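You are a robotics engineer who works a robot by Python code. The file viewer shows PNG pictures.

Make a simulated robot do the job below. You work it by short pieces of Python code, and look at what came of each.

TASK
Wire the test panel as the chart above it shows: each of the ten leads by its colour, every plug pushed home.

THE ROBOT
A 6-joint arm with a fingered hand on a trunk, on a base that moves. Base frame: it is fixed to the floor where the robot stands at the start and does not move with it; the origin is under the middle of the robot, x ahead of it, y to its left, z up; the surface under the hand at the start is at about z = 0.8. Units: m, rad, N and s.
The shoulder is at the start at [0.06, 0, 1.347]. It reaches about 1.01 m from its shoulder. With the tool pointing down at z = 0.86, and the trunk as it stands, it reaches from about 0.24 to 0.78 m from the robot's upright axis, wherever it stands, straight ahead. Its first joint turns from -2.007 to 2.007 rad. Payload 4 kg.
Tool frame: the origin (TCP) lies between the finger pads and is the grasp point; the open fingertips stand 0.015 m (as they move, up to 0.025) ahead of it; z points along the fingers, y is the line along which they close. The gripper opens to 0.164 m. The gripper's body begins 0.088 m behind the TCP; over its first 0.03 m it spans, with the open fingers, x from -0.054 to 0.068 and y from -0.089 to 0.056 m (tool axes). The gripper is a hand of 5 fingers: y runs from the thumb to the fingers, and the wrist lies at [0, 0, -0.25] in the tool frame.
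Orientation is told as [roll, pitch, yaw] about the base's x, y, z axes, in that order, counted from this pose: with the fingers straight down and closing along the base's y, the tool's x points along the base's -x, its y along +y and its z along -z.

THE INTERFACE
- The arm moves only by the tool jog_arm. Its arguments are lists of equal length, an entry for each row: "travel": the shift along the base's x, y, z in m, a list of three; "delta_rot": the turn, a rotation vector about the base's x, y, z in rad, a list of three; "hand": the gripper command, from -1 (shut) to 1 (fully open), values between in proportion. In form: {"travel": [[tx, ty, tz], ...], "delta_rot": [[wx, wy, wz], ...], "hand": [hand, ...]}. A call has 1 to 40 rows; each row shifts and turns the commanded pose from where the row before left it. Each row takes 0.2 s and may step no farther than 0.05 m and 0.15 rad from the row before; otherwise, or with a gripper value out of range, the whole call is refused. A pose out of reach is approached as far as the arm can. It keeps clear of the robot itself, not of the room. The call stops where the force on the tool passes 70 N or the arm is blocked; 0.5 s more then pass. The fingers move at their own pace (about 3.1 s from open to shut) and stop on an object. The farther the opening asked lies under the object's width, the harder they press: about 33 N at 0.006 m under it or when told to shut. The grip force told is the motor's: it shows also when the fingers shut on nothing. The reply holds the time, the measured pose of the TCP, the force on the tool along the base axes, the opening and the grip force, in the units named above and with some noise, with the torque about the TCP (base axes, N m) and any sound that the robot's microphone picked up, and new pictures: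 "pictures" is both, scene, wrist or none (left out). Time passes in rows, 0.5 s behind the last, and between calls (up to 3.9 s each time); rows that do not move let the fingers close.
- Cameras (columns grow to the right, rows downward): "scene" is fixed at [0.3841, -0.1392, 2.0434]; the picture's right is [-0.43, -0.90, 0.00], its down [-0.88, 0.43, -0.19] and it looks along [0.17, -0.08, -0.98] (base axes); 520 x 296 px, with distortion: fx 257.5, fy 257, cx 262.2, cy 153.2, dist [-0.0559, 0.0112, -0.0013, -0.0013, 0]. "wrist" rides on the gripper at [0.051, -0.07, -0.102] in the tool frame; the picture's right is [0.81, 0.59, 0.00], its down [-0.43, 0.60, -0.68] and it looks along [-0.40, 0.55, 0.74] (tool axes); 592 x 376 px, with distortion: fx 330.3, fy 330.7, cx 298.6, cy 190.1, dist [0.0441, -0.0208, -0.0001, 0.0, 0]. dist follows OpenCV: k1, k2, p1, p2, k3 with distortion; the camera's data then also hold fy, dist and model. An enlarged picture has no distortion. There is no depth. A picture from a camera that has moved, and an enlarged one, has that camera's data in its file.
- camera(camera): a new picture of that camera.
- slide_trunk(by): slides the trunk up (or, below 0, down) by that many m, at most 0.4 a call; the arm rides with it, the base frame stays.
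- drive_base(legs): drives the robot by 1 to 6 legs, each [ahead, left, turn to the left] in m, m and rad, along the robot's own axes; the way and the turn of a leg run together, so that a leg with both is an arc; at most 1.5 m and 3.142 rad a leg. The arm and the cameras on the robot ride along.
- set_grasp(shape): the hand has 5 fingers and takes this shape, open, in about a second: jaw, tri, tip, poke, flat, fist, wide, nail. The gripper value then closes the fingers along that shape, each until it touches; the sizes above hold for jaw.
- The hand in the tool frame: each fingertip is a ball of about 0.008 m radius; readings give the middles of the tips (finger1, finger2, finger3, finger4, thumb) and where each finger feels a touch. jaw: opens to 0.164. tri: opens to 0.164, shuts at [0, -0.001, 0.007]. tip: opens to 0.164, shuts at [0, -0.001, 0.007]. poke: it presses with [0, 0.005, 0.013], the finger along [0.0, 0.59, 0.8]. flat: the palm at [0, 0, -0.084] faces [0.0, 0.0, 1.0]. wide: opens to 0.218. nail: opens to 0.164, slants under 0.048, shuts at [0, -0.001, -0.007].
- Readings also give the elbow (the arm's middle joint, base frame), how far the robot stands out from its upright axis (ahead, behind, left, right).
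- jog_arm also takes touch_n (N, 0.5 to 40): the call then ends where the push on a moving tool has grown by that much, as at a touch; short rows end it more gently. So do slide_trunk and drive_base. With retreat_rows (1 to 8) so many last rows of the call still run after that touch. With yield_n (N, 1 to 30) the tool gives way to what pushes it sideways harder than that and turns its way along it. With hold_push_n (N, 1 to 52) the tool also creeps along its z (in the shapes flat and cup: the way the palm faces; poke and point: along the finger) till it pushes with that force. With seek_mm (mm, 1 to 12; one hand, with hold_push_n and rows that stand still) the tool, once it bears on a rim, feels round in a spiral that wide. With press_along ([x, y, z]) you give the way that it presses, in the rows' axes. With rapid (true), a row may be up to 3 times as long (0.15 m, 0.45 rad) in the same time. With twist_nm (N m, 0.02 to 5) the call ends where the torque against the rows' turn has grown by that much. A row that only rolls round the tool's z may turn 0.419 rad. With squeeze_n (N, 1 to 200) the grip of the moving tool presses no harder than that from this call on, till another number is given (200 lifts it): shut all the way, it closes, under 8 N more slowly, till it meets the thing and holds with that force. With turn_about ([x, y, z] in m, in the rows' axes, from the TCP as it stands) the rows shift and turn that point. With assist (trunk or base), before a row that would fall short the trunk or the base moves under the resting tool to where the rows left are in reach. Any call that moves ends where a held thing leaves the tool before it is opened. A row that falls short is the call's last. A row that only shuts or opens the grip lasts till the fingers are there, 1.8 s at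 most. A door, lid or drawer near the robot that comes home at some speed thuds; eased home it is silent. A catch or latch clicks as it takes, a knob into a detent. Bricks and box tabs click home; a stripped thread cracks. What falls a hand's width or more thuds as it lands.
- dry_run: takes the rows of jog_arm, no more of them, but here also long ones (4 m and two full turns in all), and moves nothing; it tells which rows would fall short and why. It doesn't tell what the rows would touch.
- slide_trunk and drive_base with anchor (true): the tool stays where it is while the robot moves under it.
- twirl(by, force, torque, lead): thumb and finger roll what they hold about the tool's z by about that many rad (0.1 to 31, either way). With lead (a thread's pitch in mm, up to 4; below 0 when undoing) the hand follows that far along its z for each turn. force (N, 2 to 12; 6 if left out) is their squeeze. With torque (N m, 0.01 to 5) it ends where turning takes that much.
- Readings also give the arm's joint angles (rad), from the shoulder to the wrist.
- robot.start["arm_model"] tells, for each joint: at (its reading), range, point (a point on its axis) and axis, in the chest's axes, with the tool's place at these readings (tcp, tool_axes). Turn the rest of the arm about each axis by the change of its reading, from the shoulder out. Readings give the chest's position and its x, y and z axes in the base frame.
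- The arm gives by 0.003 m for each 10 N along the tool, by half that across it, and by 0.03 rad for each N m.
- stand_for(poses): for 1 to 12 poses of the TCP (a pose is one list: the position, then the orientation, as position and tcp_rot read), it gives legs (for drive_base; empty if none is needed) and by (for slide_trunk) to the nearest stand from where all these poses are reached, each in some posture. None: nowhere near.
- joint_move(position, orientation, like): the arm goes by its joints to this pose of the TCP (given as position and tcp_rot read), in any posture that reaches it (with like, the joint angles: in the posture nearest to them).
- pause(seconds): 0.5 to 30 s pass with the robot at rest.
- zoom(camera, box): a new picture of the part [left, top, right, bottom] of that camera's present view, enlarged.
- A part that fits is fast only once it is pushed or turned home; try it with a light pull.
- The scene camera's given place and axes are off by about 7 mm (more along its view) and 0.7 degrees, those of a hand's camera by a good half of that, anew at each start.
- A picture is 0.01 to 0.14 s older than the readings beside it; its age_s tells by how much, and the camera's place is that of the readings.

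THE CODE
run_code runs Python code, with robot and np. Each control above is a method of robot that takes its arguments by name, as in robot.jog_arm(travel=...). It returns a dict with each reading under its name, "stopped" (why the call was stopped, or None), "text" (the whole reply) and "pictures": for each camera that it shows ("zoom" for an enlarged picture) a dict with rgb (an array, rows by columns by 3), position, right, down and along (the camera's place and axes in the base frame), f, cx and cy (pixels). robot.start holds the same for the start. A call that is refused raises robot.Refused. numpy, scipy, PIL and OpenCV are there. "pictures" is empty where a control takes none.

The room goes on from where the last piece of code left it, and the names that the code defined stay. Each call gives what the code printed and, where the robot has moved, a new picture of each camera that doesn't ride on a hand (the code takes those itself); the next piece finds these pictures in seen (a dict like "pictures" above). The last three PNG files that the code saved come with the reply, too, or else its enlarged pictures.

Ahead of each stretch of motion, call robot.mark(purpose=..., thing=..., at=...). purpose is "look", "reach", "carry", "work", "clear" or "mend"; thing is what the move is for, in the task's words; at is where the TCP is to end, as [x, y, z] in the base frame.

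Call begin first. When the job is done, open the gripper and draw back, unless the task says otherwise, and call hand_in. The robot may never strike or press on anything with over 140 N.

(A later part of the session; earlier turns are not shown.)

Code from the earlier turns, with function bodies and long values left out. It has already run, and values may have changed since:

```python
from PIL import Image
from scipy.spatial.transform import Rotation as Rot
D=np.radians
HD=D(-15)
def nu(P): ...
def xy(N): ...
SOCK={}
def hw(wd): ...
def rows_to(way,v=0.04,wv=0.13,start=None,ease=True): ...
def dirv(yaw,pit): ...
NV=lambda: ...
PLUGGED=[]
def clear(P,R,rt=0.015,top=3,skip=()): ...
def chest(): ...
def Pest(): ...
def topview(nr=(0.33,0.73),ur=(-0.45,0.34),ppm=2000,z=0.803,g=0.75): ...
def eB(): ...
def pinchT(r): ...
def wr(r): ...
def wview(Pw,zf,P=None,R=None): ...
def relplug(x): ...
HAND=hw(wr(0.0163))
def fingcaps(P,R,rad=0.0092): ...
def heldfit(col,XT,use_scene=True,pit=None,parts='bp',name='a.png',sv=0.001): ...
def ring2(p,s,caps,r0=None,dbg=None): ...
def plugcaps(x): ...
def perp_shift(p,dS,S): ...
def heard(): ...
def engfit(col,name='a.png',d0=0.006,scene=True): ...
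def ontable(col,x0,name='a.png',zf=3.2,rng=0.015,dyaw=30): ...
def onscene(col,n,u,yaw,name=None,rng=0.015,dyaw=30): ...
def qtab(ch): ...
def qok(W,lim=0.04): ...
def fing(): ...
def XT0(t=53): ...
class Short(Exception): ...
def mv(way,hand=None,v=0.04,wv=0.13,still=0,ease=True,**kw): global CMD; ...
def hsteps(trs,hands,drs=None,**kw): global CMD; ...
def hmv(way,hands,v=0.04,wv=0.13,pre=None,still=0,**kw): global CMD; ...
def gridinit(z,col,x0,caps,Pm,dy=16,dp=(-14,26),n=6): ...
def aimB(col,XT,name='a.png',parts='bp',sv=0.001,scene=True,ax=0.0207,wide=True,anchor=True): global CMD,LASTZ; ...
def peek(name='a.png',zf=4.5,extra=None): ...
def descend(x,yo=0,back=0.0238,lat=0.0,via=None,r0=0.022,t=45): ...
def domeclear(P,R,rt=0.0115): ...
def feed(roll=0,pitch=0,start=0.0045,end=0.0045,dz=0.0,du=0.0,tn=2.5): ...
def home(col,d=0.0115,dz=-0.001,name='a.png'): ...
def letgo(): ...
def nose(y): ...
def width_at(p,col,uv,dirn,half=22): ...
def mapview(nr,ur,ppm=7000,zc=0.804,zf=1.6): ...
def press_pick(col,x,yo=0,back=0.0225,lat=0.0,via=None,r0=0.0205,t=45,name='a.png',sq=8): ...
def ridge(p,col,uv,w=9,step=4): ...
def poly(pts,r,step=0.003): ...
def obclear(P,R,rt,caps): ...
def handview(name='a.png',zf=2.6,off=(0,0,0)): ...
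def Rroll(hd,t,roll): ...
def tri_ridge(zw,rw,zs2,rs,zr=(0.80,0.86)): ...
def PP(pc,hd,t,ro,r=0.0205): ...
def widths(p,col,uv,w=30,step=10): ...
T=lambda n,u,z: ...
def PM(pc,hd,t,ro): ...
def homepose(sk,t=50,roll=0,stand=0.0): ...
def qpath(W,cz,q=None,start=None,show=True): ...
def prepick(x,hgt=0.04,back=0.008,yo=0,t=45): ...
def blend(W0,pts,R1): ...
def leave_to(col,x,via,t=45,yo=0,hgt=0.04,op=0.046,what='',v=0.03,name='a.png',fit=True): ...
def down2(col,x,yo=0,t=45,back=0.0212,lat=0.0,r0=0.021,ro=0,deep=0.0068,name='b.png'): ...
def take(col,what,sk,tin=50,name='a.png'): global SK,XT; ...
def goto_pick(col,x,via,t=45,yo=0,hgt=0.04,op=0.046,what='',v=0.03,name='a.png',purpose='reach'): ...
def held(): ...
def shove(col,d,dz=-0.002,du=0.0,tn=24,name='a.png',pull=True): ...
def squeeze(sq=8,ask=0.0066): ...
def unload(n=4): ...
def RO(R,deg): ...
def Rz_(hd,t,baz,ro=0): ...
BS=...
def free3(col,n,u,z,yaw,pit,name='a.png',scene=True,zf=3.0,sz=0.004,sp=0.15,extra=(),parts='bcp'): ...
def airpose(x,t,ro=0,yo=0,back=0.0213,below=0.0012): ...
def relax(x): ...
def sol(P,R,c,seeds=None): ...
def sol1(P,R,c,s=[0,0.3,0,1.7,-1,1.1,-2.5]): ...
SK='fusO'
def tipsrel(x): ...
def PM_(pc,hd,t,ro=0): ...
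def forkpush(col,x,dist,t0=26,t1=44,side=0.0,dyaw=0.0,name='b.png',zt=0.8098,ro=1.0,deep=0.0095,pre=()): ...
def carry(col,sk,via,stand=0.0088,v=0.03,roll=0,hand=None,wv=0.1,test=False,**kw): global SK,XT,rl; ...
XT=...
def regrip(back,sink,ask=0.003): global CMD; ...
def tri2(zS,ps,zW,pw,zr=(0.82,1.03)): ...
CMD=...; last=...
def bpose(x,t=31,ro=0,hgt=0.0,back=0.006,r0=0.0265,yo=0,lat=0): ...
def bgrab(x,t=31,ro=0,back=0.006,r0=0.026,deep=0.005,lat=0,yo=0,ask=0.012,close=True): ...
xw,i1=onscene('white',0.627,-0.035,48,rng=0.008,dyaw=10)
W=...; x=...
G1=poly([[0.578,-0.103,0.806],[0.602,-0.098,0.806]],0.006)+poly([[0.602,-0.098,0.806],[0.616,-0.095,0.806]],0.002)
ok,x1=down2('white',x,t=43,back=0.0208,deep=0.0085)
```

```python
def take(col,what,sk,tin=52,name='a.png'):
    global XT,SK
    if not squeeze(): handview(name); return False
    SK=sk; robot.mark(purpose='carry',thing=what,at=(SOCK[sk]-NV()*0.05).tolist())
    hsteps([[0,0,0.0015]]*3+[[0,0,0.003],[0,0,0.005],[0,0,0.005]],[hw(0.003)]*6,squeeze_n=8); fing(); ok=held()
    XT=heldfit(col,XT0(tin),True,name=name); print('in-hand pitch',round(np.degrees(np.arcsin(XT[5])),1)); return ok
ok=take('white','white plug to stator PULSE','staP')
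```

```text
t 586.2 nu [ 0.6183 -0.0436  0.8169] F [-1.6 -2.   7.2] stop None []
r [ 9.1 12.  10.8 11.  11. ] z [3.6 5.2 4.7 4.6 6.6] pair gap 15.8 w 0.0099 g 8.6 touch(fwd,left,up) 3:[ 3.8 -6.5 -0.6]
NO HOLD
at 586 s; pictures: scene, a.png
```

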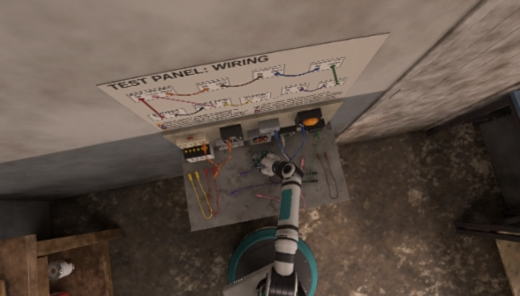

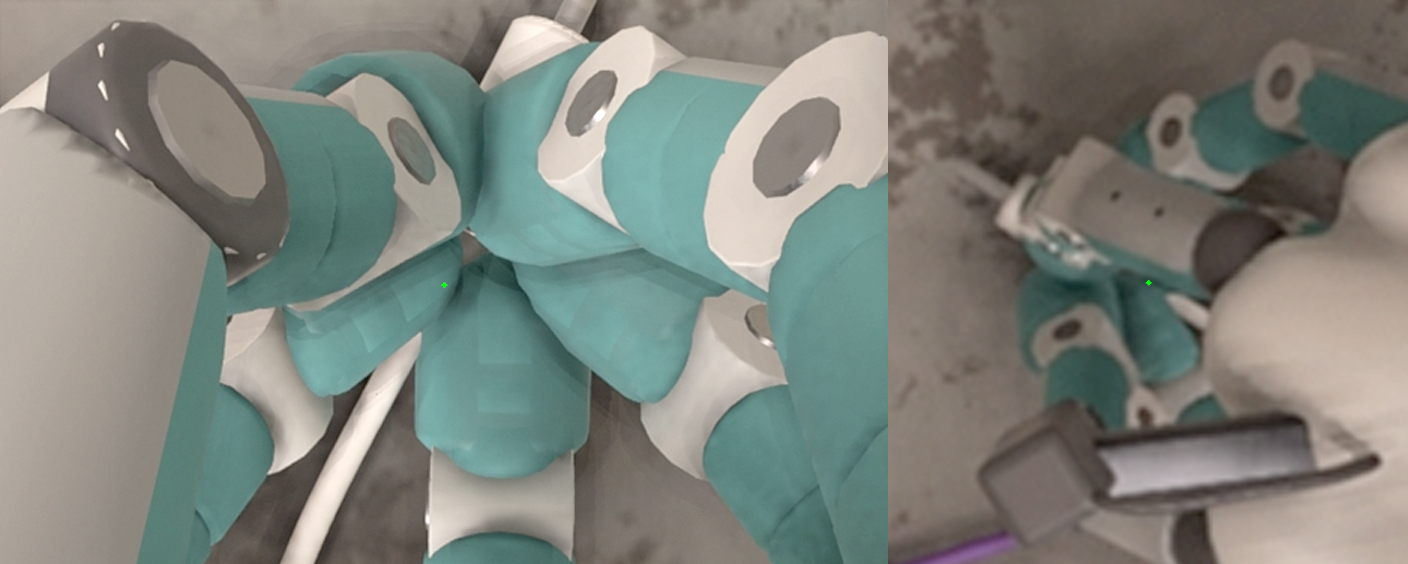

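```python
SK='staP'; robot.mark(purpose='carry',thing='white plug to stator PULSE',at=(SOCK[SK]-NV()*0.05).tolist())
hsteps([[0,0,0],[0,0,0.0015],[0,0,0.0015]],[hw(0.003)]*3,squeeze_n=8); fing()
if held():
    hsteps([[0,0,0.002],[0,0,0.004],[0,0,0.005],[0,0,0.004]],[HAND]*4); fing(); held()
    XT=heldfit('white',XT0(50),True,name='a.png'); print('in-hand pitch',round(np.degrees(np.arcsin(XT[5])),1))
else: handview('a.png')
```

```text
t 591.9 nu [ 0.6189 -0.0433  0.8174] F [-1.4 -0.3  2.2] stop None []
r [ 8.8 10.  10.8 11.  11.5] z [4.6 6.  4.7 4.6 7.1] pair gap 15.8 w 0.008 g 8.1 touch(fwd,left,up) 3:[ 3.2 -5.7  0.7] 4:[ 2.8  6.3 -0.3]
t 593.2 nu [ 0.6188 -0.0442  0.8327] F [-1.1 -0.5 -0.1] stop None []
r [ 8.8 10.  10.8 11.  11.5] z [4.6 6.  4.7 4.6 7.1] pair gap 15.8 w 0.008 g 7.6 touch(fwd,left,up) 3:[ 3.5 -5.4 -0.4] 4:[ 3.1  6.5 -0.1]
held: yaw 47.9 pitch -2.1 pinch [-19.3  -0.5   1.2] [37, 48] 0.25 [0.4 0.1 0.7 0.4 0.8] [0.8 1.4 0.2]
in-hand pitch 45.1
at 593 s; pictures: scene, a.png
```

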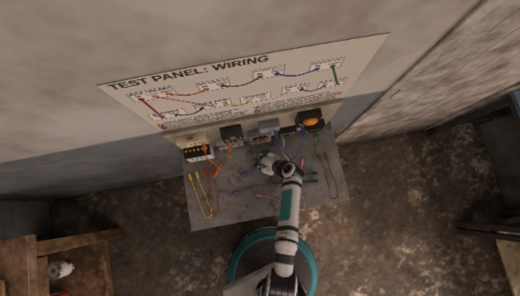

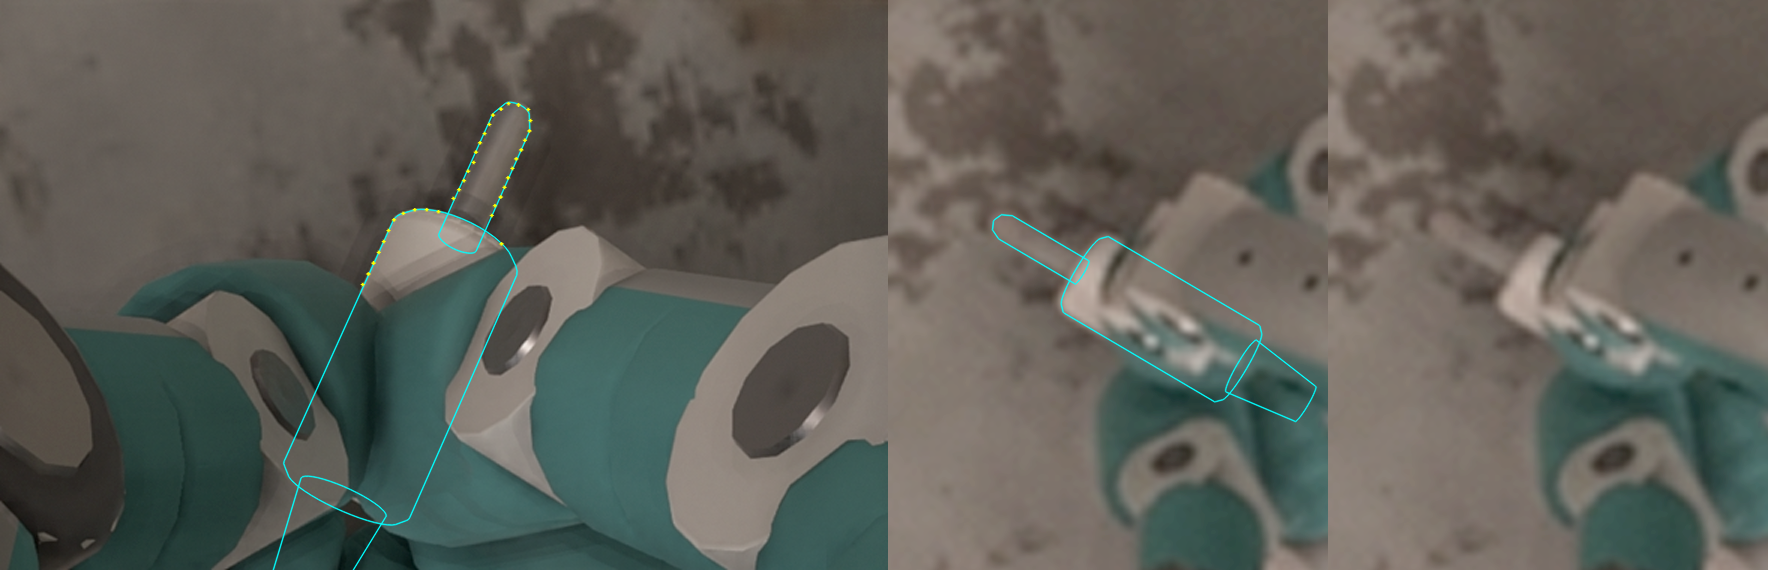

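```python
via=[[0.606,-0.075,0.853],[0.592,-0.128,0.856],[0.606,-0.122,0.857]]
W=carry('white','staP',via,0.0135,roll=D(-10),test=True); print([obclear(P,R,0.012,BS) for P,R in W])
ok=carry('white','staP',via,0.0135,v=0.016,roll=D(-10))
if ok and held(): XT,rl=aimB('white',XT)
```

```text
clear (24.4, 'coils', 'f1.1') home [(-1.2, 'coils', 'f1.1'), (4.7, 'sta', 'f1.1')]
    [0.61 0.22 0.   1.73 0.79 0.84 0.48] min|q6| 0.84
    [0.62 0.11 0.   1.87 0.67 0.56 0.74] min|q6| 0.56
    [0.56 0.12 0.   1.86 0.54 0.47 0.96] min|q6| 0.47
    [ 0.41  0.1   0.    1.9  -0.07  0.33  1.73] min|q6| 0.33
    [ 0.4   0.15  0.    1.84 -0.08  0.35  1.74] min|q6| 0.34
    [ 0.4   0.23  0.    1.74 -0.09  0.37  1.76] min|q6| 0.36
[(-1.5, 'palm'), (-7.7, 'f2.2'), (-7.5, 'f2.2'), (20.8, 'f3.2'), (28.6, 'f3.2')]
clear (24.4, 'coils', 'f1.1') home [(-1.2, 'coils', 'f1.1'), (4.7, 'sta', 'f1.1')]
t 598.2 nu [ 0.6337 -0.0917  0.8523] err [ 0.1  0.4 -1.5] F [-0.1  0.7 -1.1] stop None []
r [ 8.8 10.  10.8 11.  10.6] z [4.6 6.  4.7 4.6 6.5] pair gap 15.8 w 0.008 g 8.2 touch(fwd,left,up) 3:[ 4.1 -5.3 -0.2]
NO HOLD
at 598 s; pictures: scene
```

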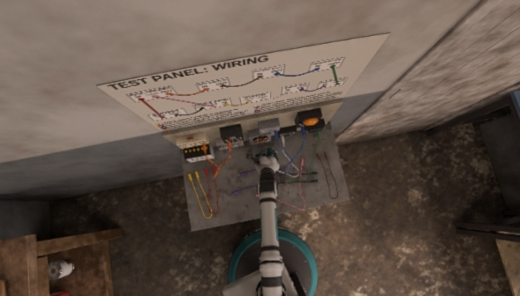

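```python
XT1,rl=aimB('white',XT)
```

```text
cands [(np.float64(26.8), [0.9, 3.1]), (np.float64(26.7), [0.9, 3.0]), (np.float64(26.3), [-0.4, 1.1]), (np.float64(17.4), [14.1, 24.3]), (np.float64(14.8), [8.2, 13.7])]
ring [-0.5 -1.2  0.4] 96 scene [-0.1  0.  -0. ] 0.85 | ball rel [-11.9   0.3  -1.8] yaw -0.2 pitch 2.3 pinch [-20.3   0.6   3.9] [36, 41] 0.31 [0.1 0.3 0.4 0.6 1. ] sh [ 0.1 -0.2  0. ]
at 600 s; pictures: a.png
```

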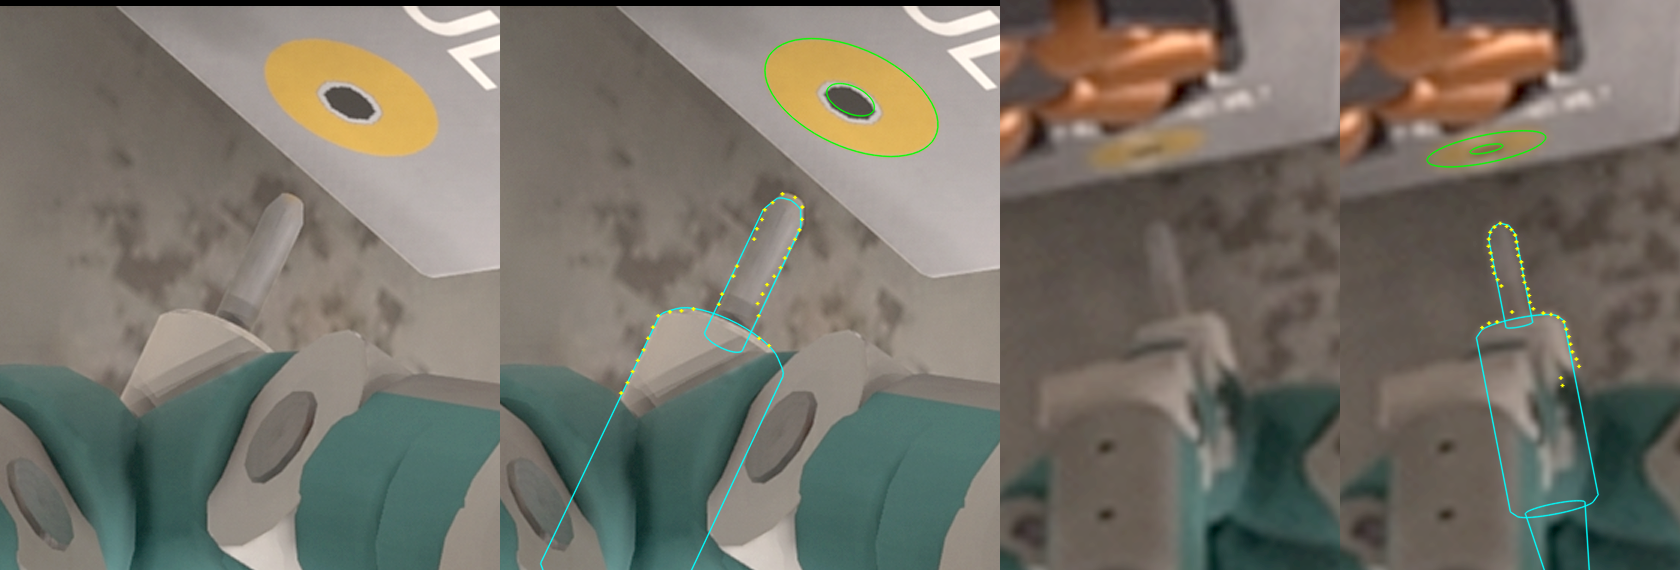

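```python
XT=XT1
robot.mark(purpose='work',thing='white plug into stator PULSE',at=(CMD[0]+NV()*0.026).tolist())
feed(D(-10),D(1),end=0.0062,tn=3.5); held(); g,xe=engfit('white','a.png',0.008)
```

```text
t 603.3 nu [ 0.6486 -0.0914  0.8563] F [2.8 0.5 1.2] stop stopped in row 12: the force on the tool changed by as much  []
r [ 9.8 10.  11.5 11.  10.6] z [4.2 6.  5.3 4.6 6.5] pair gap 15.2 w 0.008 g 8.2 touch(fwd,left,up) 
ball [ 2.3 -0.2  0.6]
NO HOLD
gap 8.6 yaw 0.4 pitch 2.4 pinch rel [-42.2   1.3   2.9] ring [-0.7 -0.7  0. ] 86 [13, 12] [0.2 0.4 0.6 1.1 1.8]
at 604 s; pictures: scene, a.png
```

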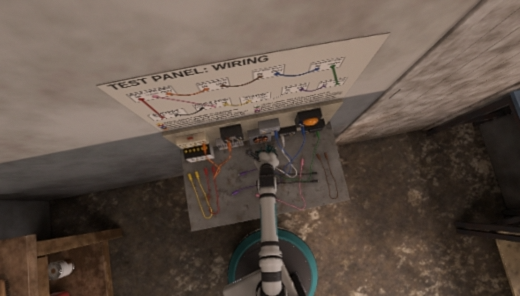

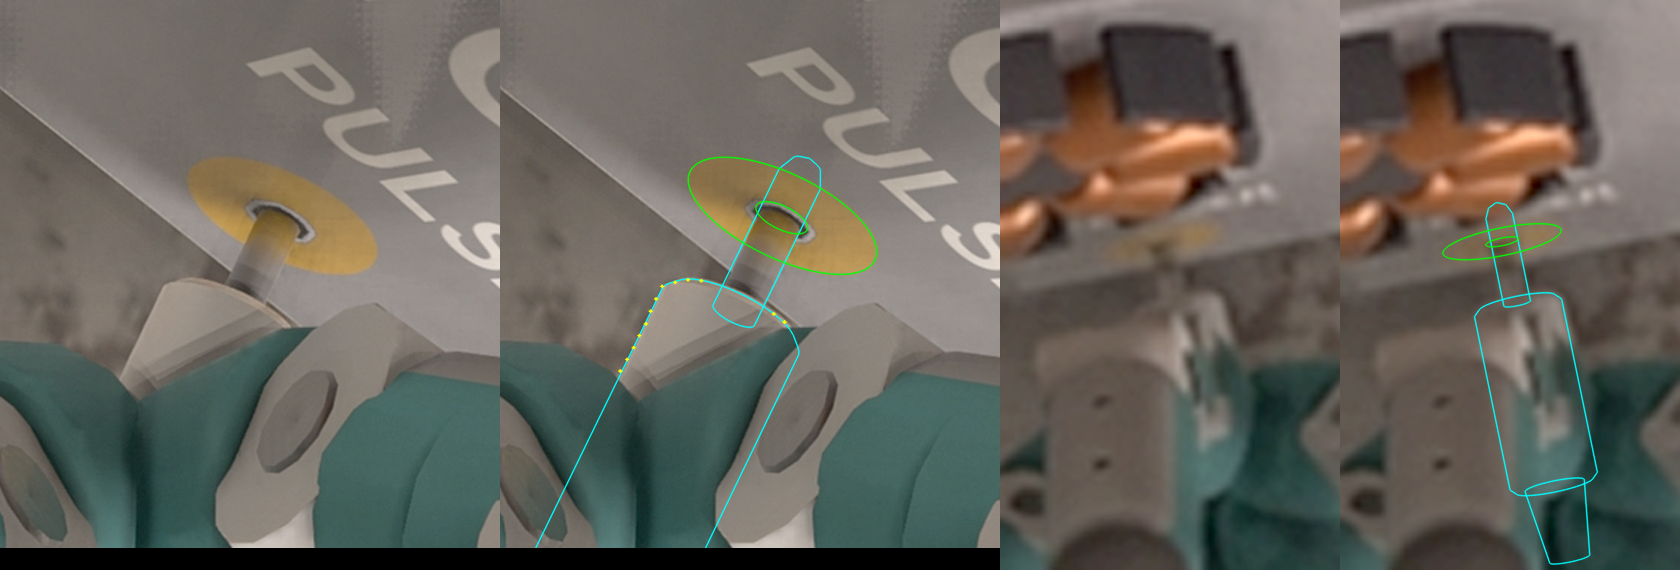

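```python
mv([(CMD[0]+xy([0.0045,-0.0008,-0.0015]),CMD[1])],v=0.0016,ease=False); fing(); g,xe=engfit('white','a.png',0.007)
```

```text
t 605.1 nu [ 0.649  -0.0921  0.8555] err [-4.   0.1  0.6] F [-7.4  0.4  0.7] stop None []
r [ 8.9  8.8 13.6 13.2  7.4] z [10.6 10.6  7.2  6.7  9. ] pair gap 15.1 w 0.0 g 7.6 touch(fwd,left,up) 4:[ 5.2  4.7 -3.8]
gap 8.9 yaw -2.0 pitch 4.8 pinch rel [-42.6   0.2  -1.5] ring [-0.5 -0.8  0.2] 86 [16, 3] [0.2 0.5 0.7 1.2 1.9]
at 605 s; pictures: scene, a.png
```

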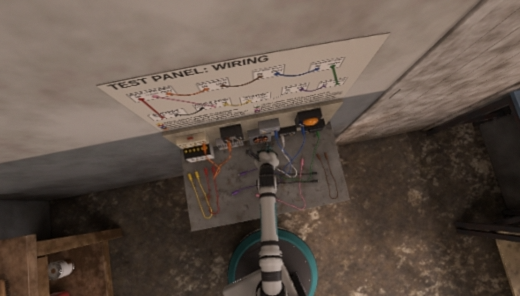

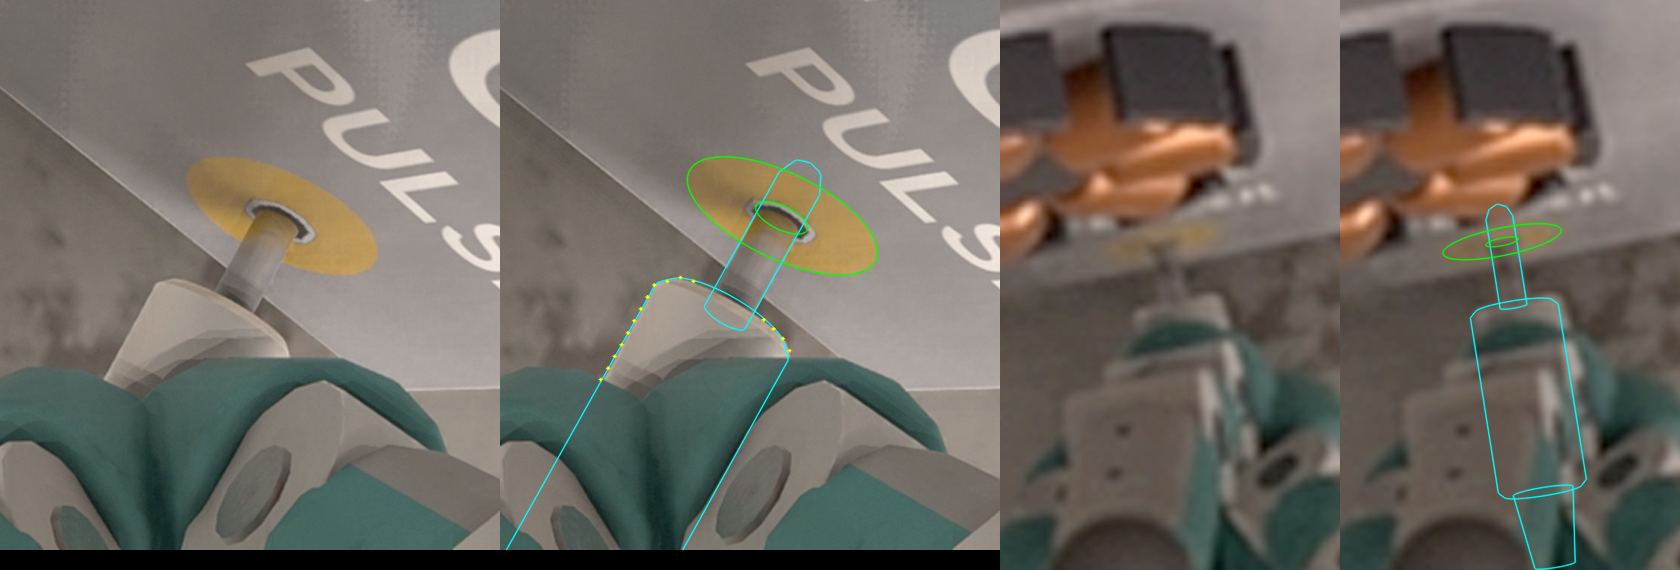

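```python
def cage(tg,t=55,ro=-10,unl=0.004,ask=0.003,r=0.0125):
    """new grip in the socket; tg: closed pinch relative to the socket (n,u,z), in ring-corrected readings"""
    global CMD
    Pe=Pest()[0]; z=wview(SOCK[SK]-NV()*0.005,4.0,Pe,CMD[1]); x0=np.r_[SOCK[SK]-NV()*0.02,HD,0]; o=ring2(z,SK,fingcaps(Pe,CMD[1])+plugcaps(x0)); dS=np.zeros(3)
    if o and o[1]>=14: dS=perp_shift(z,o[0]-SOCK[SK],SOCK[SK])[0]
    R=Rroll(0,t,ro); P=SOCK[SK]+xy(tg)+dS-R@pinchT(r); P1=CMD[0]-NV()*unl
    tr=[-NV()*unl*0.6,-NV()*unl*0.4]; dr=[[0,0,0]]*2; hs=[HAND,hw(0.019)]
    t2,d2,ps=rows_to([(P,R)],0.003,0.07,start=(P1,CMD[1]),ease=False); tr+=t2+[[0,0,0]]*3; dr+=d2+[[0,0,0]]*3; hs+=[hw(0.019)]*(len(t2)+1)+[hw(ask)]*2
    hsteps(tr,hs,dr,squeeze_n=8); fing(); return held()
robot.mark(purpose='mend',thing='white plug, new grip in the socket',at=(CMD[0]-NV()*0.004).tolist())
ok=cage([-0.0412,0.001,-0.0058]); g,xe=engfit('white','a.png',0.0085)
```

```text
t 607.8 nu [ 0.6466 -0.0915  0.8514] F [-0.6 -0.3  0.4] stop None []
r [ 9.9 11.5 11.  13.2 10.4] z [8.  7.3 8.1 6.7 6.1] pair gap 14.8 w 0.0024 g 7.7 touch(fwd,left,up) 1:[12.6  0.1  9.5] 2:[ 9.5 -6.4  6.6] 3:[ 2.2 -2.3  2.2] 4:[1.2 3.6 4. ] 5:[9.4 5.3 7. ]
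gap 8.5 yaw -2.8 pitch 3.2 pinch rel [-41.3   1.6  -5.2] ring [-0.5 -1.4  0.5] 82 [12, 21] [0.2 0.4 0.6 1.1 1.7]
at 608 s; pictures: scene, a.png
```

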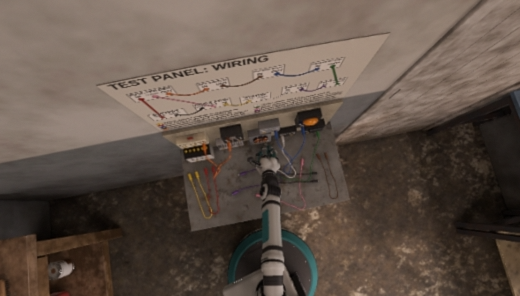

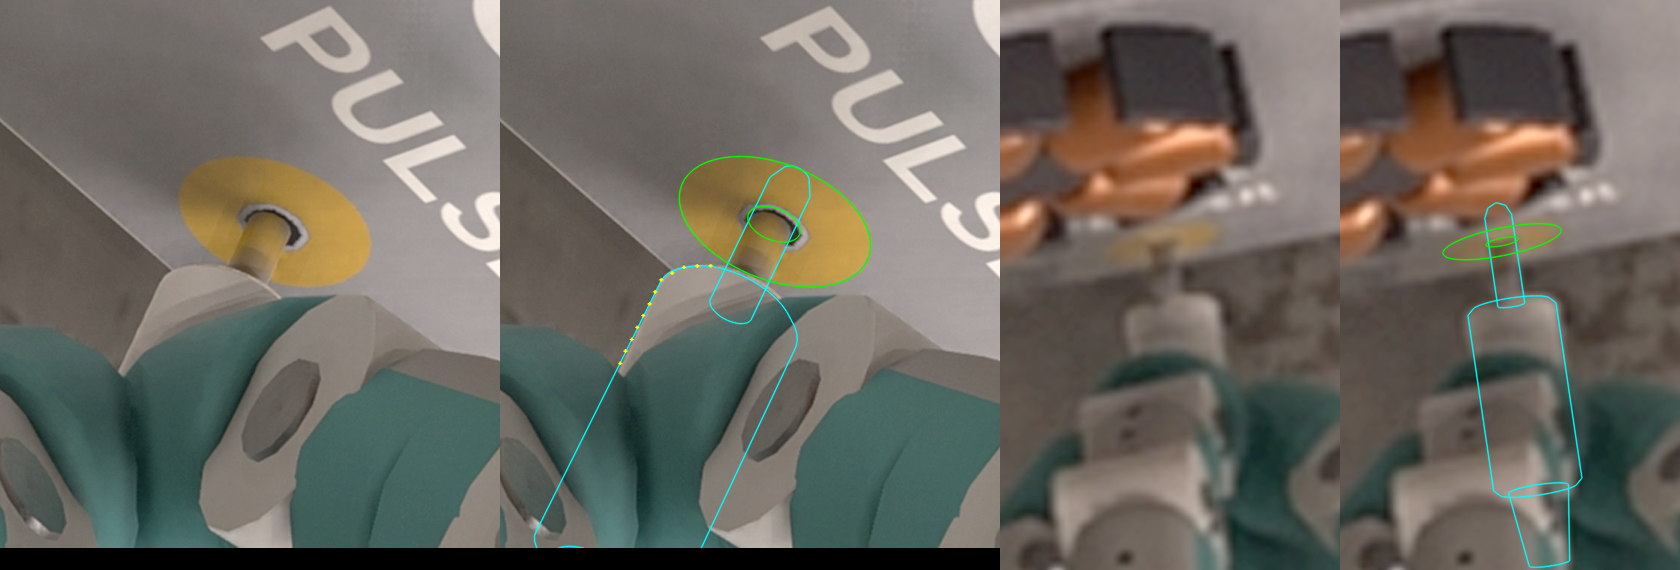

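```python
def home2(col,g,xe,k=0.85,over=0.0068,name='a.png',tn=24):
    a=dirv(*xe[3:5]); rv=np.cross(a,NV())*k; Rr=Rot.from_rotvec(rv).as_matrix(); P1=SOCK[SK]+Rr@(CMD[0]-SOCK[SK]); R1=Rr@CMD[1]
    mv([(P1+NV()*0.001,R1),(P1+NV()*(g+over)+[0,0,-0.0004],R1)],v=0.003,wv=0.03,ease=False,touch_n=tn); fing(); sn=bool(heard())
    if sn:
        F=-nu(last['contact_force'])[0]; mv([(CMD[0]-NV()*(F*0.00045+0.0037)+[0,0,F*0.00004],CMD[1])],v=0.005,ease=False); fing()
    g,xe=engfit(col,name,0.0005 if sn else 0.004)
    if sn and g<0.0012 and SK not in PLUGGED: PLUGGED.append(SK)
    return sn,g,xe
robot.mark(purpose='work',thing='white plug into stator PULSE',at=(CMD[0]+NV()*0.009).tolist())
sn,g,xe=home2('white',g,xe); print(sn,PLUGGED)
```

```text
t 609.5 nu [ 0.6559 -0.0938  0.8533] err [-6.3 -0.6  0.3] F [-14.6   1.9   1.5] stop None ['heard: snap']
r [ 9.6 10.  11.  12.7  9.9] z [6.2 8.5 8.1 7.2 6.8] pair gap 14.5 w 0.0024 g 7.8 touch(fwd,left,up) 2:[ 8.4 -6.5  5.9] 3:[ 2.  -3.   1.3] 4:[1.4 3.1 1.7] 5:[8.5 3.9 8.4]
t 610.6 nu [ 0.6548 -0.0944  0.8532] err [ 2.9 -1.1 -0.4] F [4.1 0.2 0.8] stop None []
r [10.7 10.  11.1 12.1 10.7] z [8.3 7.2 7.3 6.4 6.5] pair gap 15.3 w 0.0016 g 7.8 touch(fwd,left,up) 1:[12.5 -0.4  8.5] 2:[ 9.3 -5.8  5.6] 3:[ 2.1 -2.3  2.2] 4:[1.5 2.2 1.2] 5:[9.4 5.  7.2]
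gap 0.3 yaw -0.6 pitch 0.7 pinch rel [-33.5  -0.4  -2.7] ring [-0.5 -1.6  0.6] 37 [12, 12] [0.2 0.3 0.5 1.5 2.3]
True ['coilE', 'spaI', 'lampI', 'flaO', 'keyI', 'fusO', 'staP']
at 611 s; pictures: scene, a.png
```

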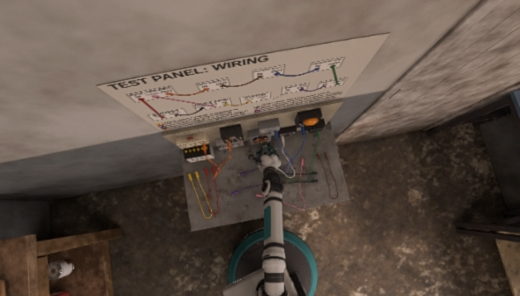

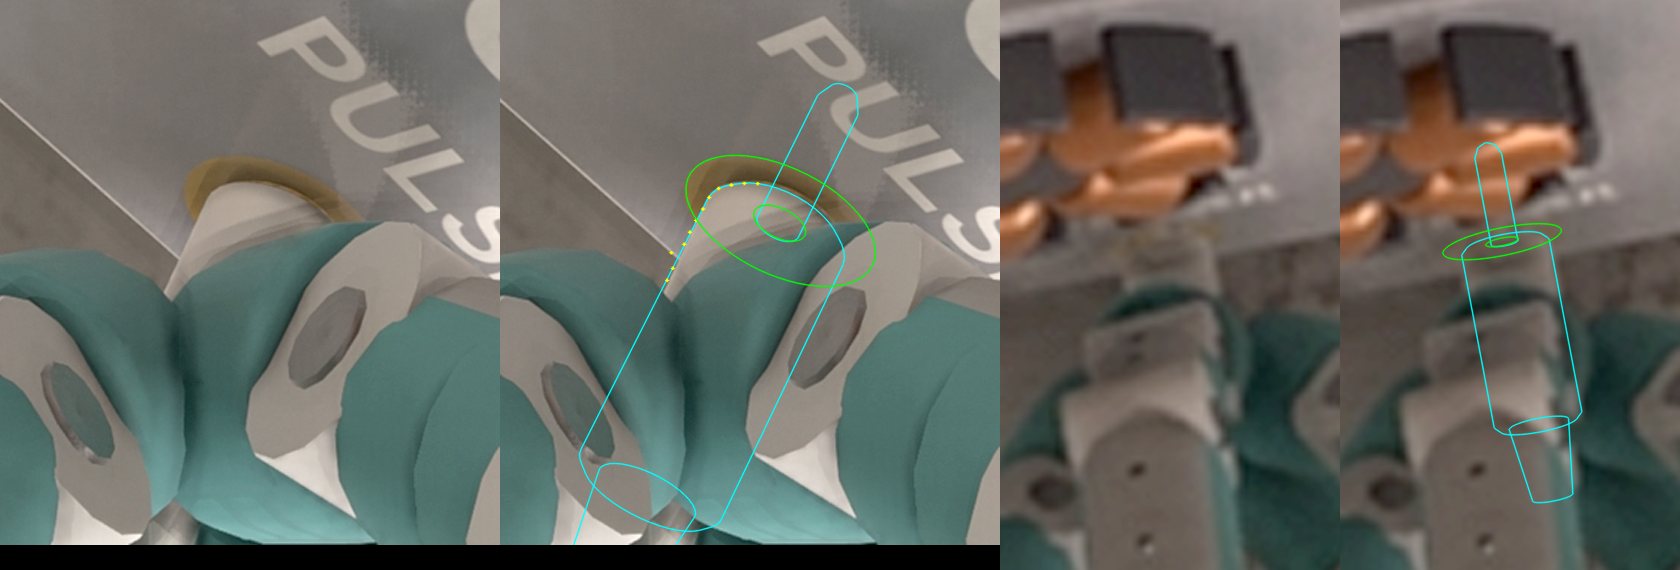

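```python
xv,i1=onscene('purple',0.565,0.040,95,'a.png',rng=0.006,dyaw=10)
for cz in (0.814,0.88,0.93):
    c=chest().copy(); c[2]=cz
    for t,ro in ((43,0),(43,-6)):
        pp=nu(xv[:3]-dirv(xv[3],0)*0.021); P,R=PP(pp,np.degrees(xv[3]-HD),t,ro); print(cz,t,ro,sol1(P,R,c,[0.5,0.3,0,1.6,0.7,1.2,0])[0],sol1(P+[0,0,0.04],R,c,[0.5,0.3,0,1.6,0.7,1.2,0])[0])
    for ro in (45,55):
        P,R=homepose('spaO',50,ro); print('  spaO',ro,sol1(P,R,c,[0.7,0.3,0,1.6,1.2,0.8,0.5])[0],clear(P,R,0.012,2),obclear(P,R,0.012,BS))
OS=poly([[0.645,0.063,1.0],[0.623,0.064,0.999],[0.609,0.076,0.985],[0.605,0.1,0.957],[0.602,0.122,0.934],[0.587,0.135,0.915],[0.567,0.155,0.895],[0.555,0.165,0.875],[0.574,0.153,0.873],[0.584,0.132,0.908],[0.598,0.128,0.94],[0.612,0.138,0.975],[0.63,0.155,1.005],[0.654,0.162,1.016]],0.002)
```

```text
purple nu [0.5643 0.0403 0.8066] yaw 98.3 [75] 0.34 [0.1 0.2 0.4 0.4 1.7]
0.814 43 0 [0.5, 0.58, 0.0, 1.28, 0.68, 1.61, -0.18] [0.5, 0.56, 0.0, 1.22, 0.68, 1.68, -0.12]
0.814 43 -6 [0.52, 0.53, 0.0, 1.38, 0.72, 1.53, -0.28] [0.52, 0.5, 0.0, 1.31, 0.72, 1.59, -0.22]
  spaO 45 [0.89, 0.53, 0.0, 1.41, 1.22, 1.06, 1.05] [(8.8, 'cyl', 'f1.2'), (8.9, 'spa', 'f1.0')] (15.5, 'cam')
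  spaO 55 [0.91, 0.58, 0.0, 1.39, 1.32, 1.16, 1.1] [(4.0, 'cyl', 'f1.2'), (8.9, 'spa', 'f1.0')] (35.2, 'f5.2')
0.88 43 0 [0.5, 0.64, 0.0, 1.36, 0.68, 1.5, -0.26] [0.5, 0.6, 0.0, 1.32, 0.68, 1.57, -0.21]
0.88 43 -6 [0.52, 0.59, 0.0, 1.45, 0.72, 1.42, -0.37] [0.52, 0.55, 0.0, 1.41, 0.72, 1.48, -0.32]
  spaO 45 [0.89, 0.6, 0.0, 1.48, 1.3, 1.02, 0.9] [(8.8, 'cyl', 'f1.2'), (8.9, 'spa', 'f1.0')] (15.5, 'cam')
  spaO 55 [0.91, 0.66, 0.0, 1.45, 1.38, 1.13, 0.96] [(4.0, 'cyl', 'f1.2'), (8.9, 'spa', 'f1.0')] (35.2, 'f5.2')
0.93 43 0 [0.5, 0.7, 0.0, 1.4, 0.69, 1.43, -0.32] [0.5, 0.65, 0.0, 1.37, 0.68, 1.49, -0.27]
0.93 43 -6 [0.52, 0.65, 0.0, 1.49, 0.74, 1.35, -0.44] [0.52, 0.6, 0.0, 1.46, 0.73, 1.41, -0.38]
  spaO 45 [0.89, 0.66, 0.0, 1.51, 1.36, 1.0, 0.79] [(8.8, 'cyl', 'f1.2'), (8.9, 'spa', 'f1.0')] (15.5, 'cam')
  spaO 55 [0.91, 0.72, 0.0, 1.47, 1.42, 1.11, 0.87] [(4.0, 'cyl', 'f1.2'), (8.9, 'spa', 'f1.0')] (35.2, 'f5.2')
at 611 s; pictures: a.png
```

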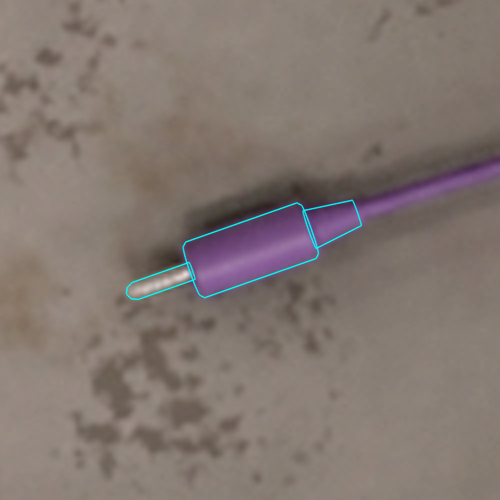

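```python
def leave(via,R1,op=0.042,v=0.03,wv=0.14,bk=0.018,up=0.012,what=None):
    pre=letgo(); up_=-(CMD[1]@eB()); up_=up_-NV()*(up_@NV()); up_/=np.linalg.norm(up_)
    pre=[(np.array(p[0])-[0,0,p[0][2]]+up_*p[0][2],p[1]) for p in pre]
    P1=CMD[0]+np.sum([p[0] for p in pre],0); first=(P1-NV()*bk+up_*up,CMD[1]); W=[first]+blend(first,list(via),R1); ps=rows_to(W,0.015,0.1,start=(P1,CMD[1]))[2]
    print('clear',min(clear(P,R,0.026,1,skip=('plug_'+SK,))[0] for P,R in ps),'blue',min(obclear(P,R,0.026,BS) for P,R in ps),'orange',min(obclear(P,R,0.026,OS) for P,R in ps))
    if not qok(W): raise Short('limit')
    robot.mark(purpose='clear' if what is None else 'reach',thing=what or 'plug in '+SK,at=W[-1][0].tolist())
    hmv(W,[hw(0.034),hw(0.04),hw(op)],v=v,wv=wv,pre=pre,still=1)
def trunk(z):
    global last,CMD
    last=robot.slide_trunk(by=float(z-chest()[2]),anchor=True); CMD=Pest(); print('trunk',last['stopped'],last['joint angles'],nu(CMD[0]),chest())
leave([[0.585,-0.055,0.895],[0.57,-0.015,0.885]],Rroll(60,43,-3))
trunk(1.03)
x=goto_pick('purple',xv,[],t=43,hgt=0.032,op=0.04,what='purple plug')
Image.fromarray(topview((0.40,0.72),(-0.30,0.14),2600)).save('t.png')
```

```text
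clear (14.6, 'coils', 'f1.1') blue (18.7, 'f3.2') orange (71.5, 'cam')
t 613.8 nu [ 0.5701 -0.0159  0.885 ] err [ 0.1 -0.9 -0. ] F [ 0.8  0.  -0.4] stop None [] q [0.592, 0.243, 0.0, 1.621, 0.792, 1.197, 0.209]
trunk None [0.593, 0.497, 0.0, 1.843, 1.016, 0.897, -0.223] [ 0.5695 -0.0167  0.8836] [-0.0704  0.0177  1.0292]
clear (1.3, 'plug_flaO', 'wrist')
t 619.4 nu [0.5674 0.0183 0.8558] err [ 0.1 -1.1 -0.1] F [-1.6  0.2  0.2] stop None [] q [0.517, 0.796, 0.0, 1.408, 0.696, 1.358, -0.401]
purple nu [0.5649 0.0387 0.8066] d [ 0.5 -1.6 -0. ] yaw 98.1 pitch -1.5 [53] 0.19 [0.1 0.1 0.4 0.5 1.5]
at 620 s; pictures: scene, a.png, t.png
```

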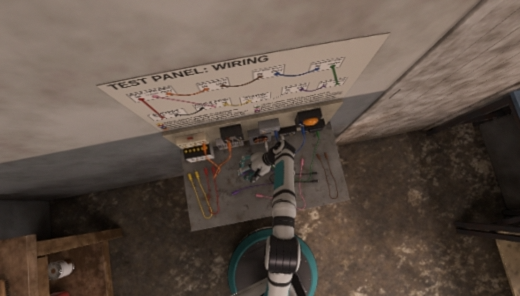

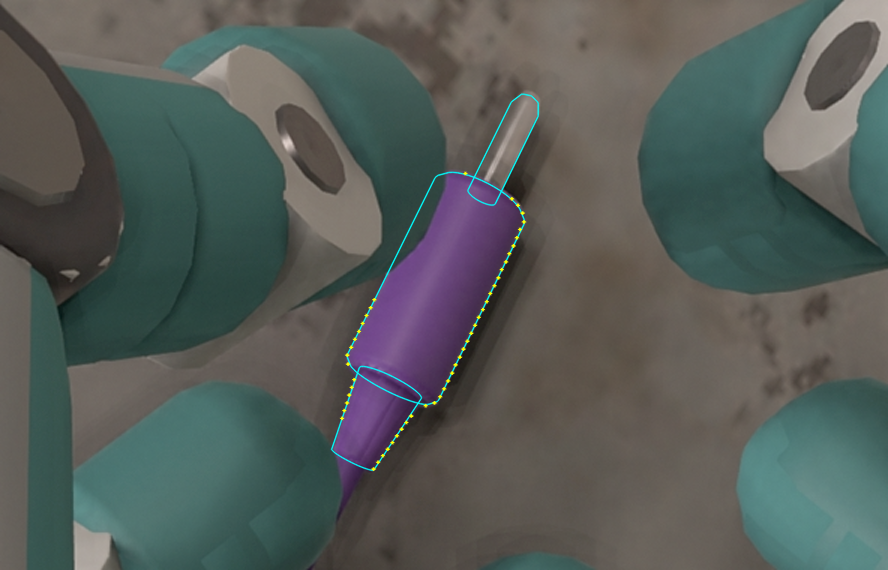

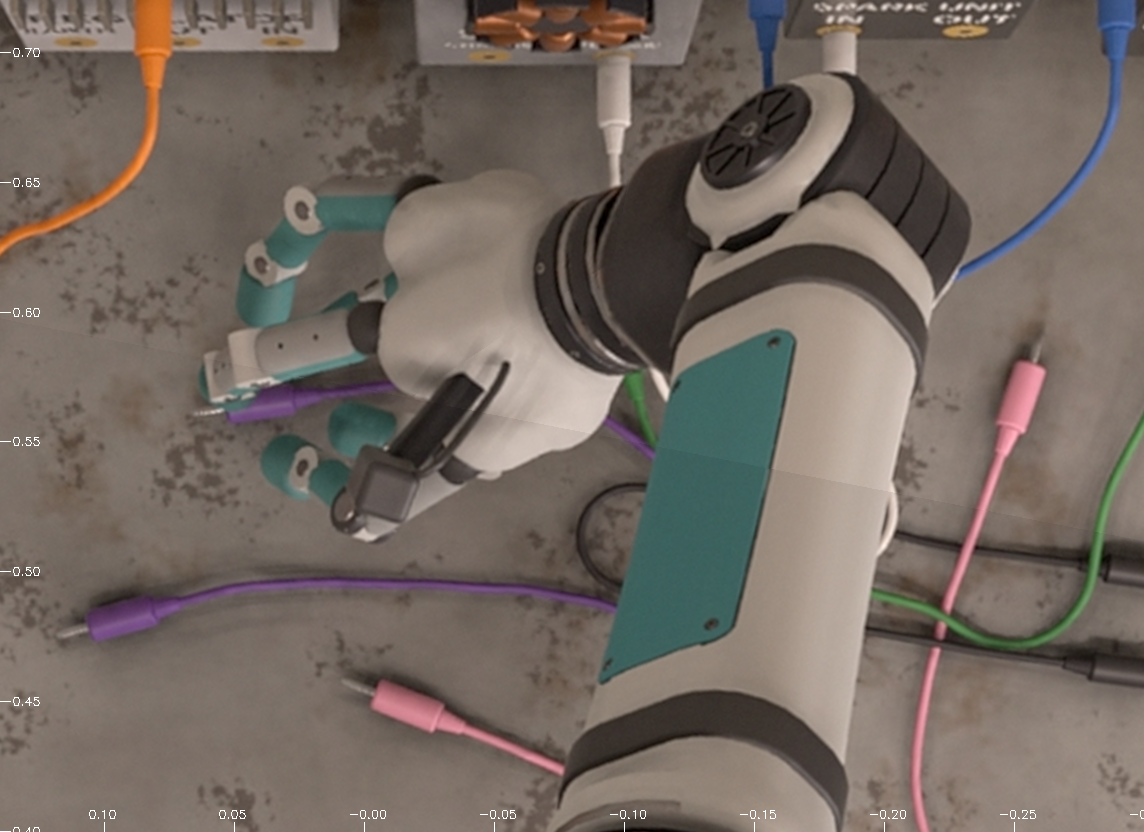

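```python
ok,x1=down2('purple',x,yo=D(-6),t=43,back=0.0208,deep=0.0085); tipsrel(x1); print(clear(*CMD,0.02,2))
```

```text
t 622.2 nu [0.5684 0.0245 0.8215] F [-0.5 -2.3 10. ] stop None []
r [20.2 20.3 17.5 17.9 20.5] z [6.9 6.4 5.4 5.5 7.3] pair gap 22.4 w 0.0256 g 0.1 touch(fwd,left,up) 3:[ -1.4 -11.1  -7.6] 4:[-0.4 11.4 -8.1]
purple nu [0.5648 0.0391 0.8065] d [-0.   0.4 -0.1] yaw 98.7 pitch -1.1 [30] 0.13 [0.2 0.1 0.4 0.7 1.5]
rel [-21.3  -0.7   1.6] Fz 10.0
1 [ 3.8 -4.1 23.8] z 830.1
2 [ -9.2 -21.8  14. ] z 820.6
3 [-22.5 -11.8   1.5] z 808.4
4 [-20.2  10.4   1. ] z 807.8
5 [-3.4 16.8 13.9] z 820.4
[(-3.9, 'table', 'f4.0'), (17.1, 'plug_flaO', 'wrist')]
at 622 s; pictures: scene, b.png
```

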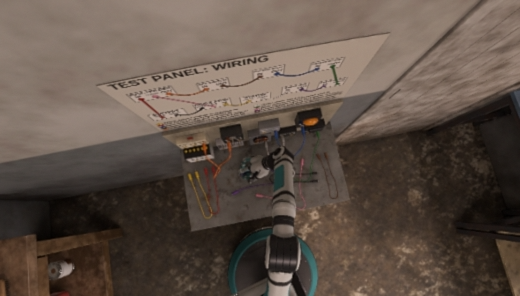

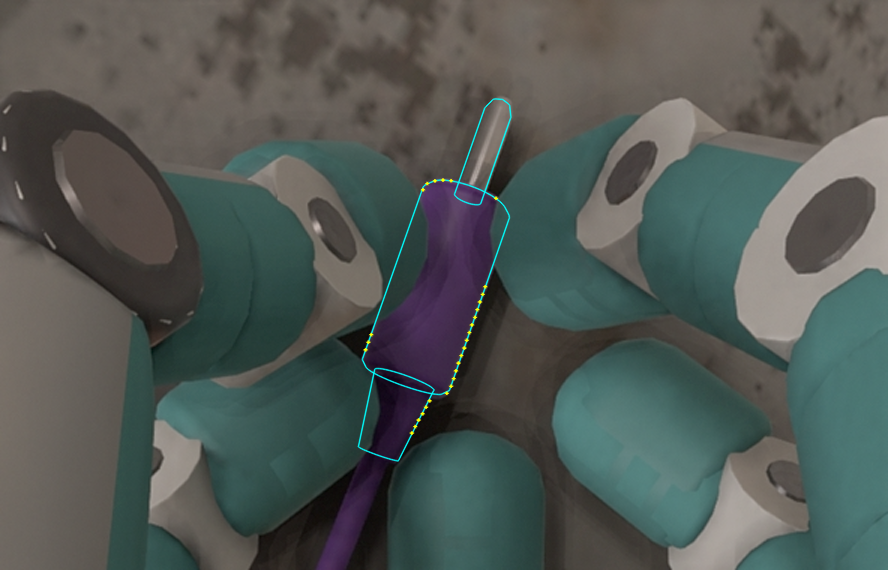

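```python
def take(col,what,sk,tin=48,name='a.png',drift=(0,0,0)):
    global XT,SK
    hsteps([[0,0,-0.002],[0,0,0],[0,0,0]],[hw(0.0066)]*3,squeeze_n=8); fing()
    SK=sk; robot.mark(purpose='carry',thing=what,at=(SOCK[sk]-NV()*0.05).tolist())
    hsteps([[0,0,0],[0,0,0],[0,0,0.0015]],[hw(0.003)]*3,squeeze_n=8); fing()
    if not held(): handview(name); return False
    d=xy(np.array(drift,float)); hsteps([[0,0,0.002],[0,0,0.003],d*0.3+[0,0,0.004],d*0.4+[0,0,0.005],d*0.3+[0,0,0.003]],[HAND]*5); fing(); ok=held()
    XT=heldfit(col,XT0(tin),True,name=name); print('in-hand pitch',round(np.degrees(np.arcsin(XT[5])),1)); return ok
ok=take('purple','purple plug to spark unit OUT','spaO',drift=(-0.006,0,0))
```

```text
t 623.3 nu [0.5693 0.0258 0.8171] F [-0.1 -2.2  6.5] stop None []
r [ 7.8 12.6  9.9 10.2 11.7] z [4.9 5.9 5.2 5.  5.6] pair gap 15.2 w 0.0096 g 7.5 touch(fwd,left,up) 3:[ 1.3 -6.3 -1.2]
t 629.0 nu [0.5677 0.0262 0.8172] F [ 0.1 -0.9  1.6] stop None []
r [ 9.  11.4  9.9  9.1 11.7] z [5.4 6.3 5.2 5.7 5.6] pair gap 13.7 w 0.0088 g 8.2 touch(fwd,left,up) 3:[ 2.  -4.7 -0.4]
NO HOLD
at 629 s; pictures: scene, a.png
```

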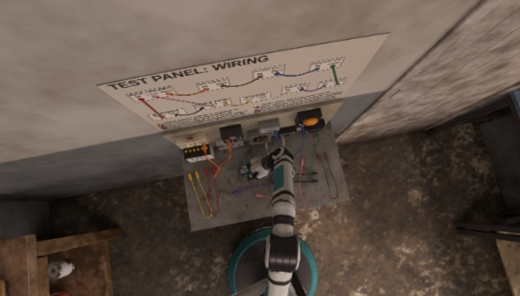

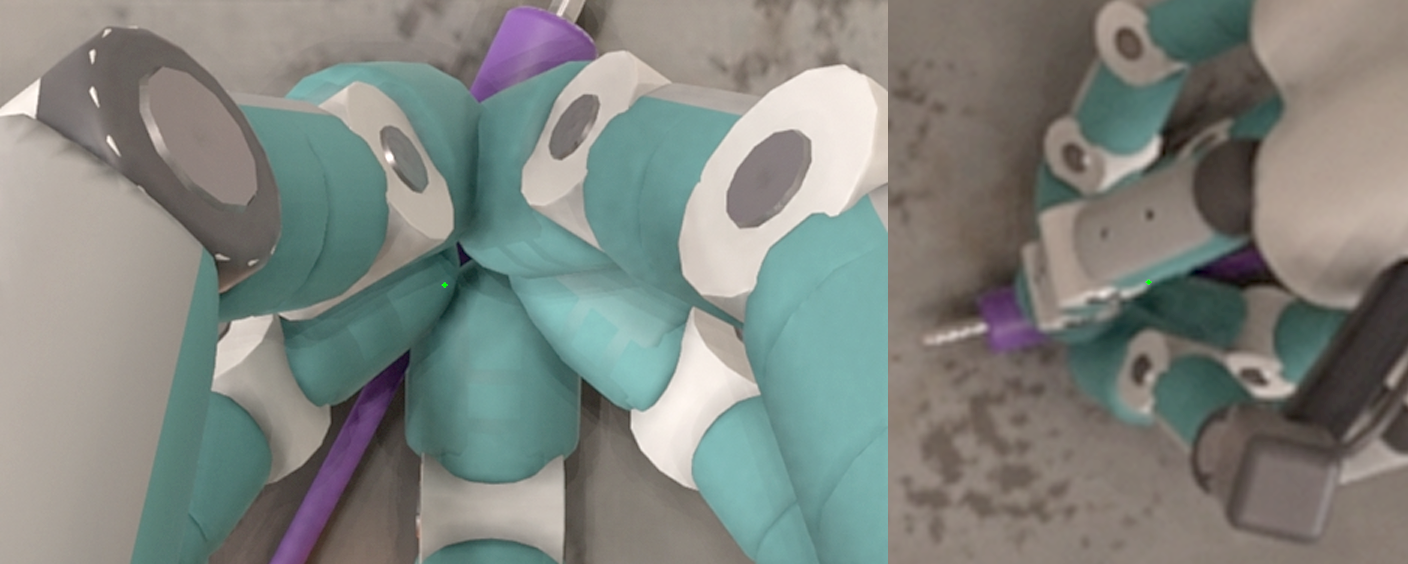

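```python
x2,zw=free3('purple',*nu(x1[:3]+dirv(x1[3],0)*0.006),96,0,name='b.png',zf=3.0,sz=0.001,sp=0.06); print(relplug(x2))
hd=np.degrees(x2[3]-HD); a=dirv(x2[3],0); yo=min(0,94-hd)
P,R=bpose(x2,43.5,0,0.003,0.0095,0.024,yo)
robot.mark(purpose='mend',thing='purple plug, grip on its barrel',at=P.tolist())
tr,dr,ps=rows_to([(CMD[0]+[0,0,0.006],CMD[1]),(P,R)],0.005,0.05,start=CMD,ease=False); hs=[hw(wr(0.018))]+[hw(wr(0.024))]*(len(tr)-1)
tr+=[[0,0,-0.004],[0,0,-0.003],[0,0,-0.002]]; dr+=[[0,0,0]]*3; hs+=[hs[-1]]*3
hsteps(tr,hs,dr,touch_n=14); fing()
x3,im=ontable('purple',x2,'a.png',zf=2.4,rng=0.004,dyaw=6); print(relplug(x3)); tipsrel(x3)
```

```text
purple nu [0.5674 0.046  0.8062] yaw 91.6 pitch -0.3 [41, 54] 0.31 [0.4 0.3 0.8 0.6 1.5] [[-0.9, 0.6, -0.1]]
[-20.7  -0.5   2.6]
t 633.6 nu [0.5688 0.0445 0.8239] F [-1.2 -0.5  7.9] stop None []
r [23.7 23.6 21.1 21.1 24.4] z [7.3 6.8 4.7 5.9 7.2] pair gap 29.3 w 0.0306 g 0.1 touch(fwd,left,up) 3:[ -1.8 -14.  -10.1] 4:[-1.7 13.4 -9.3]
purple nu [0.5683 0.0448 0.8067] d [ 1.  -1.2  0.5] yaw 91.3 pitch -2.0 [56] 0.17 [0.2 0.1 0.3 0.6 1.4]
[-7.6 -0.3  2.9]
1 [21.  -0.9 28.9] z 834.9
2 [  9.2 -22.9  17.7] z 824.1
3 [ -8.3 -14.9   3. ] z 809.9
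4 [-7.2 14.3  2.4] z 809.3
5 [ 9.7 22.7 17.6] z 824.0
at 634 s; pictures: scene, b.png, a.png
```

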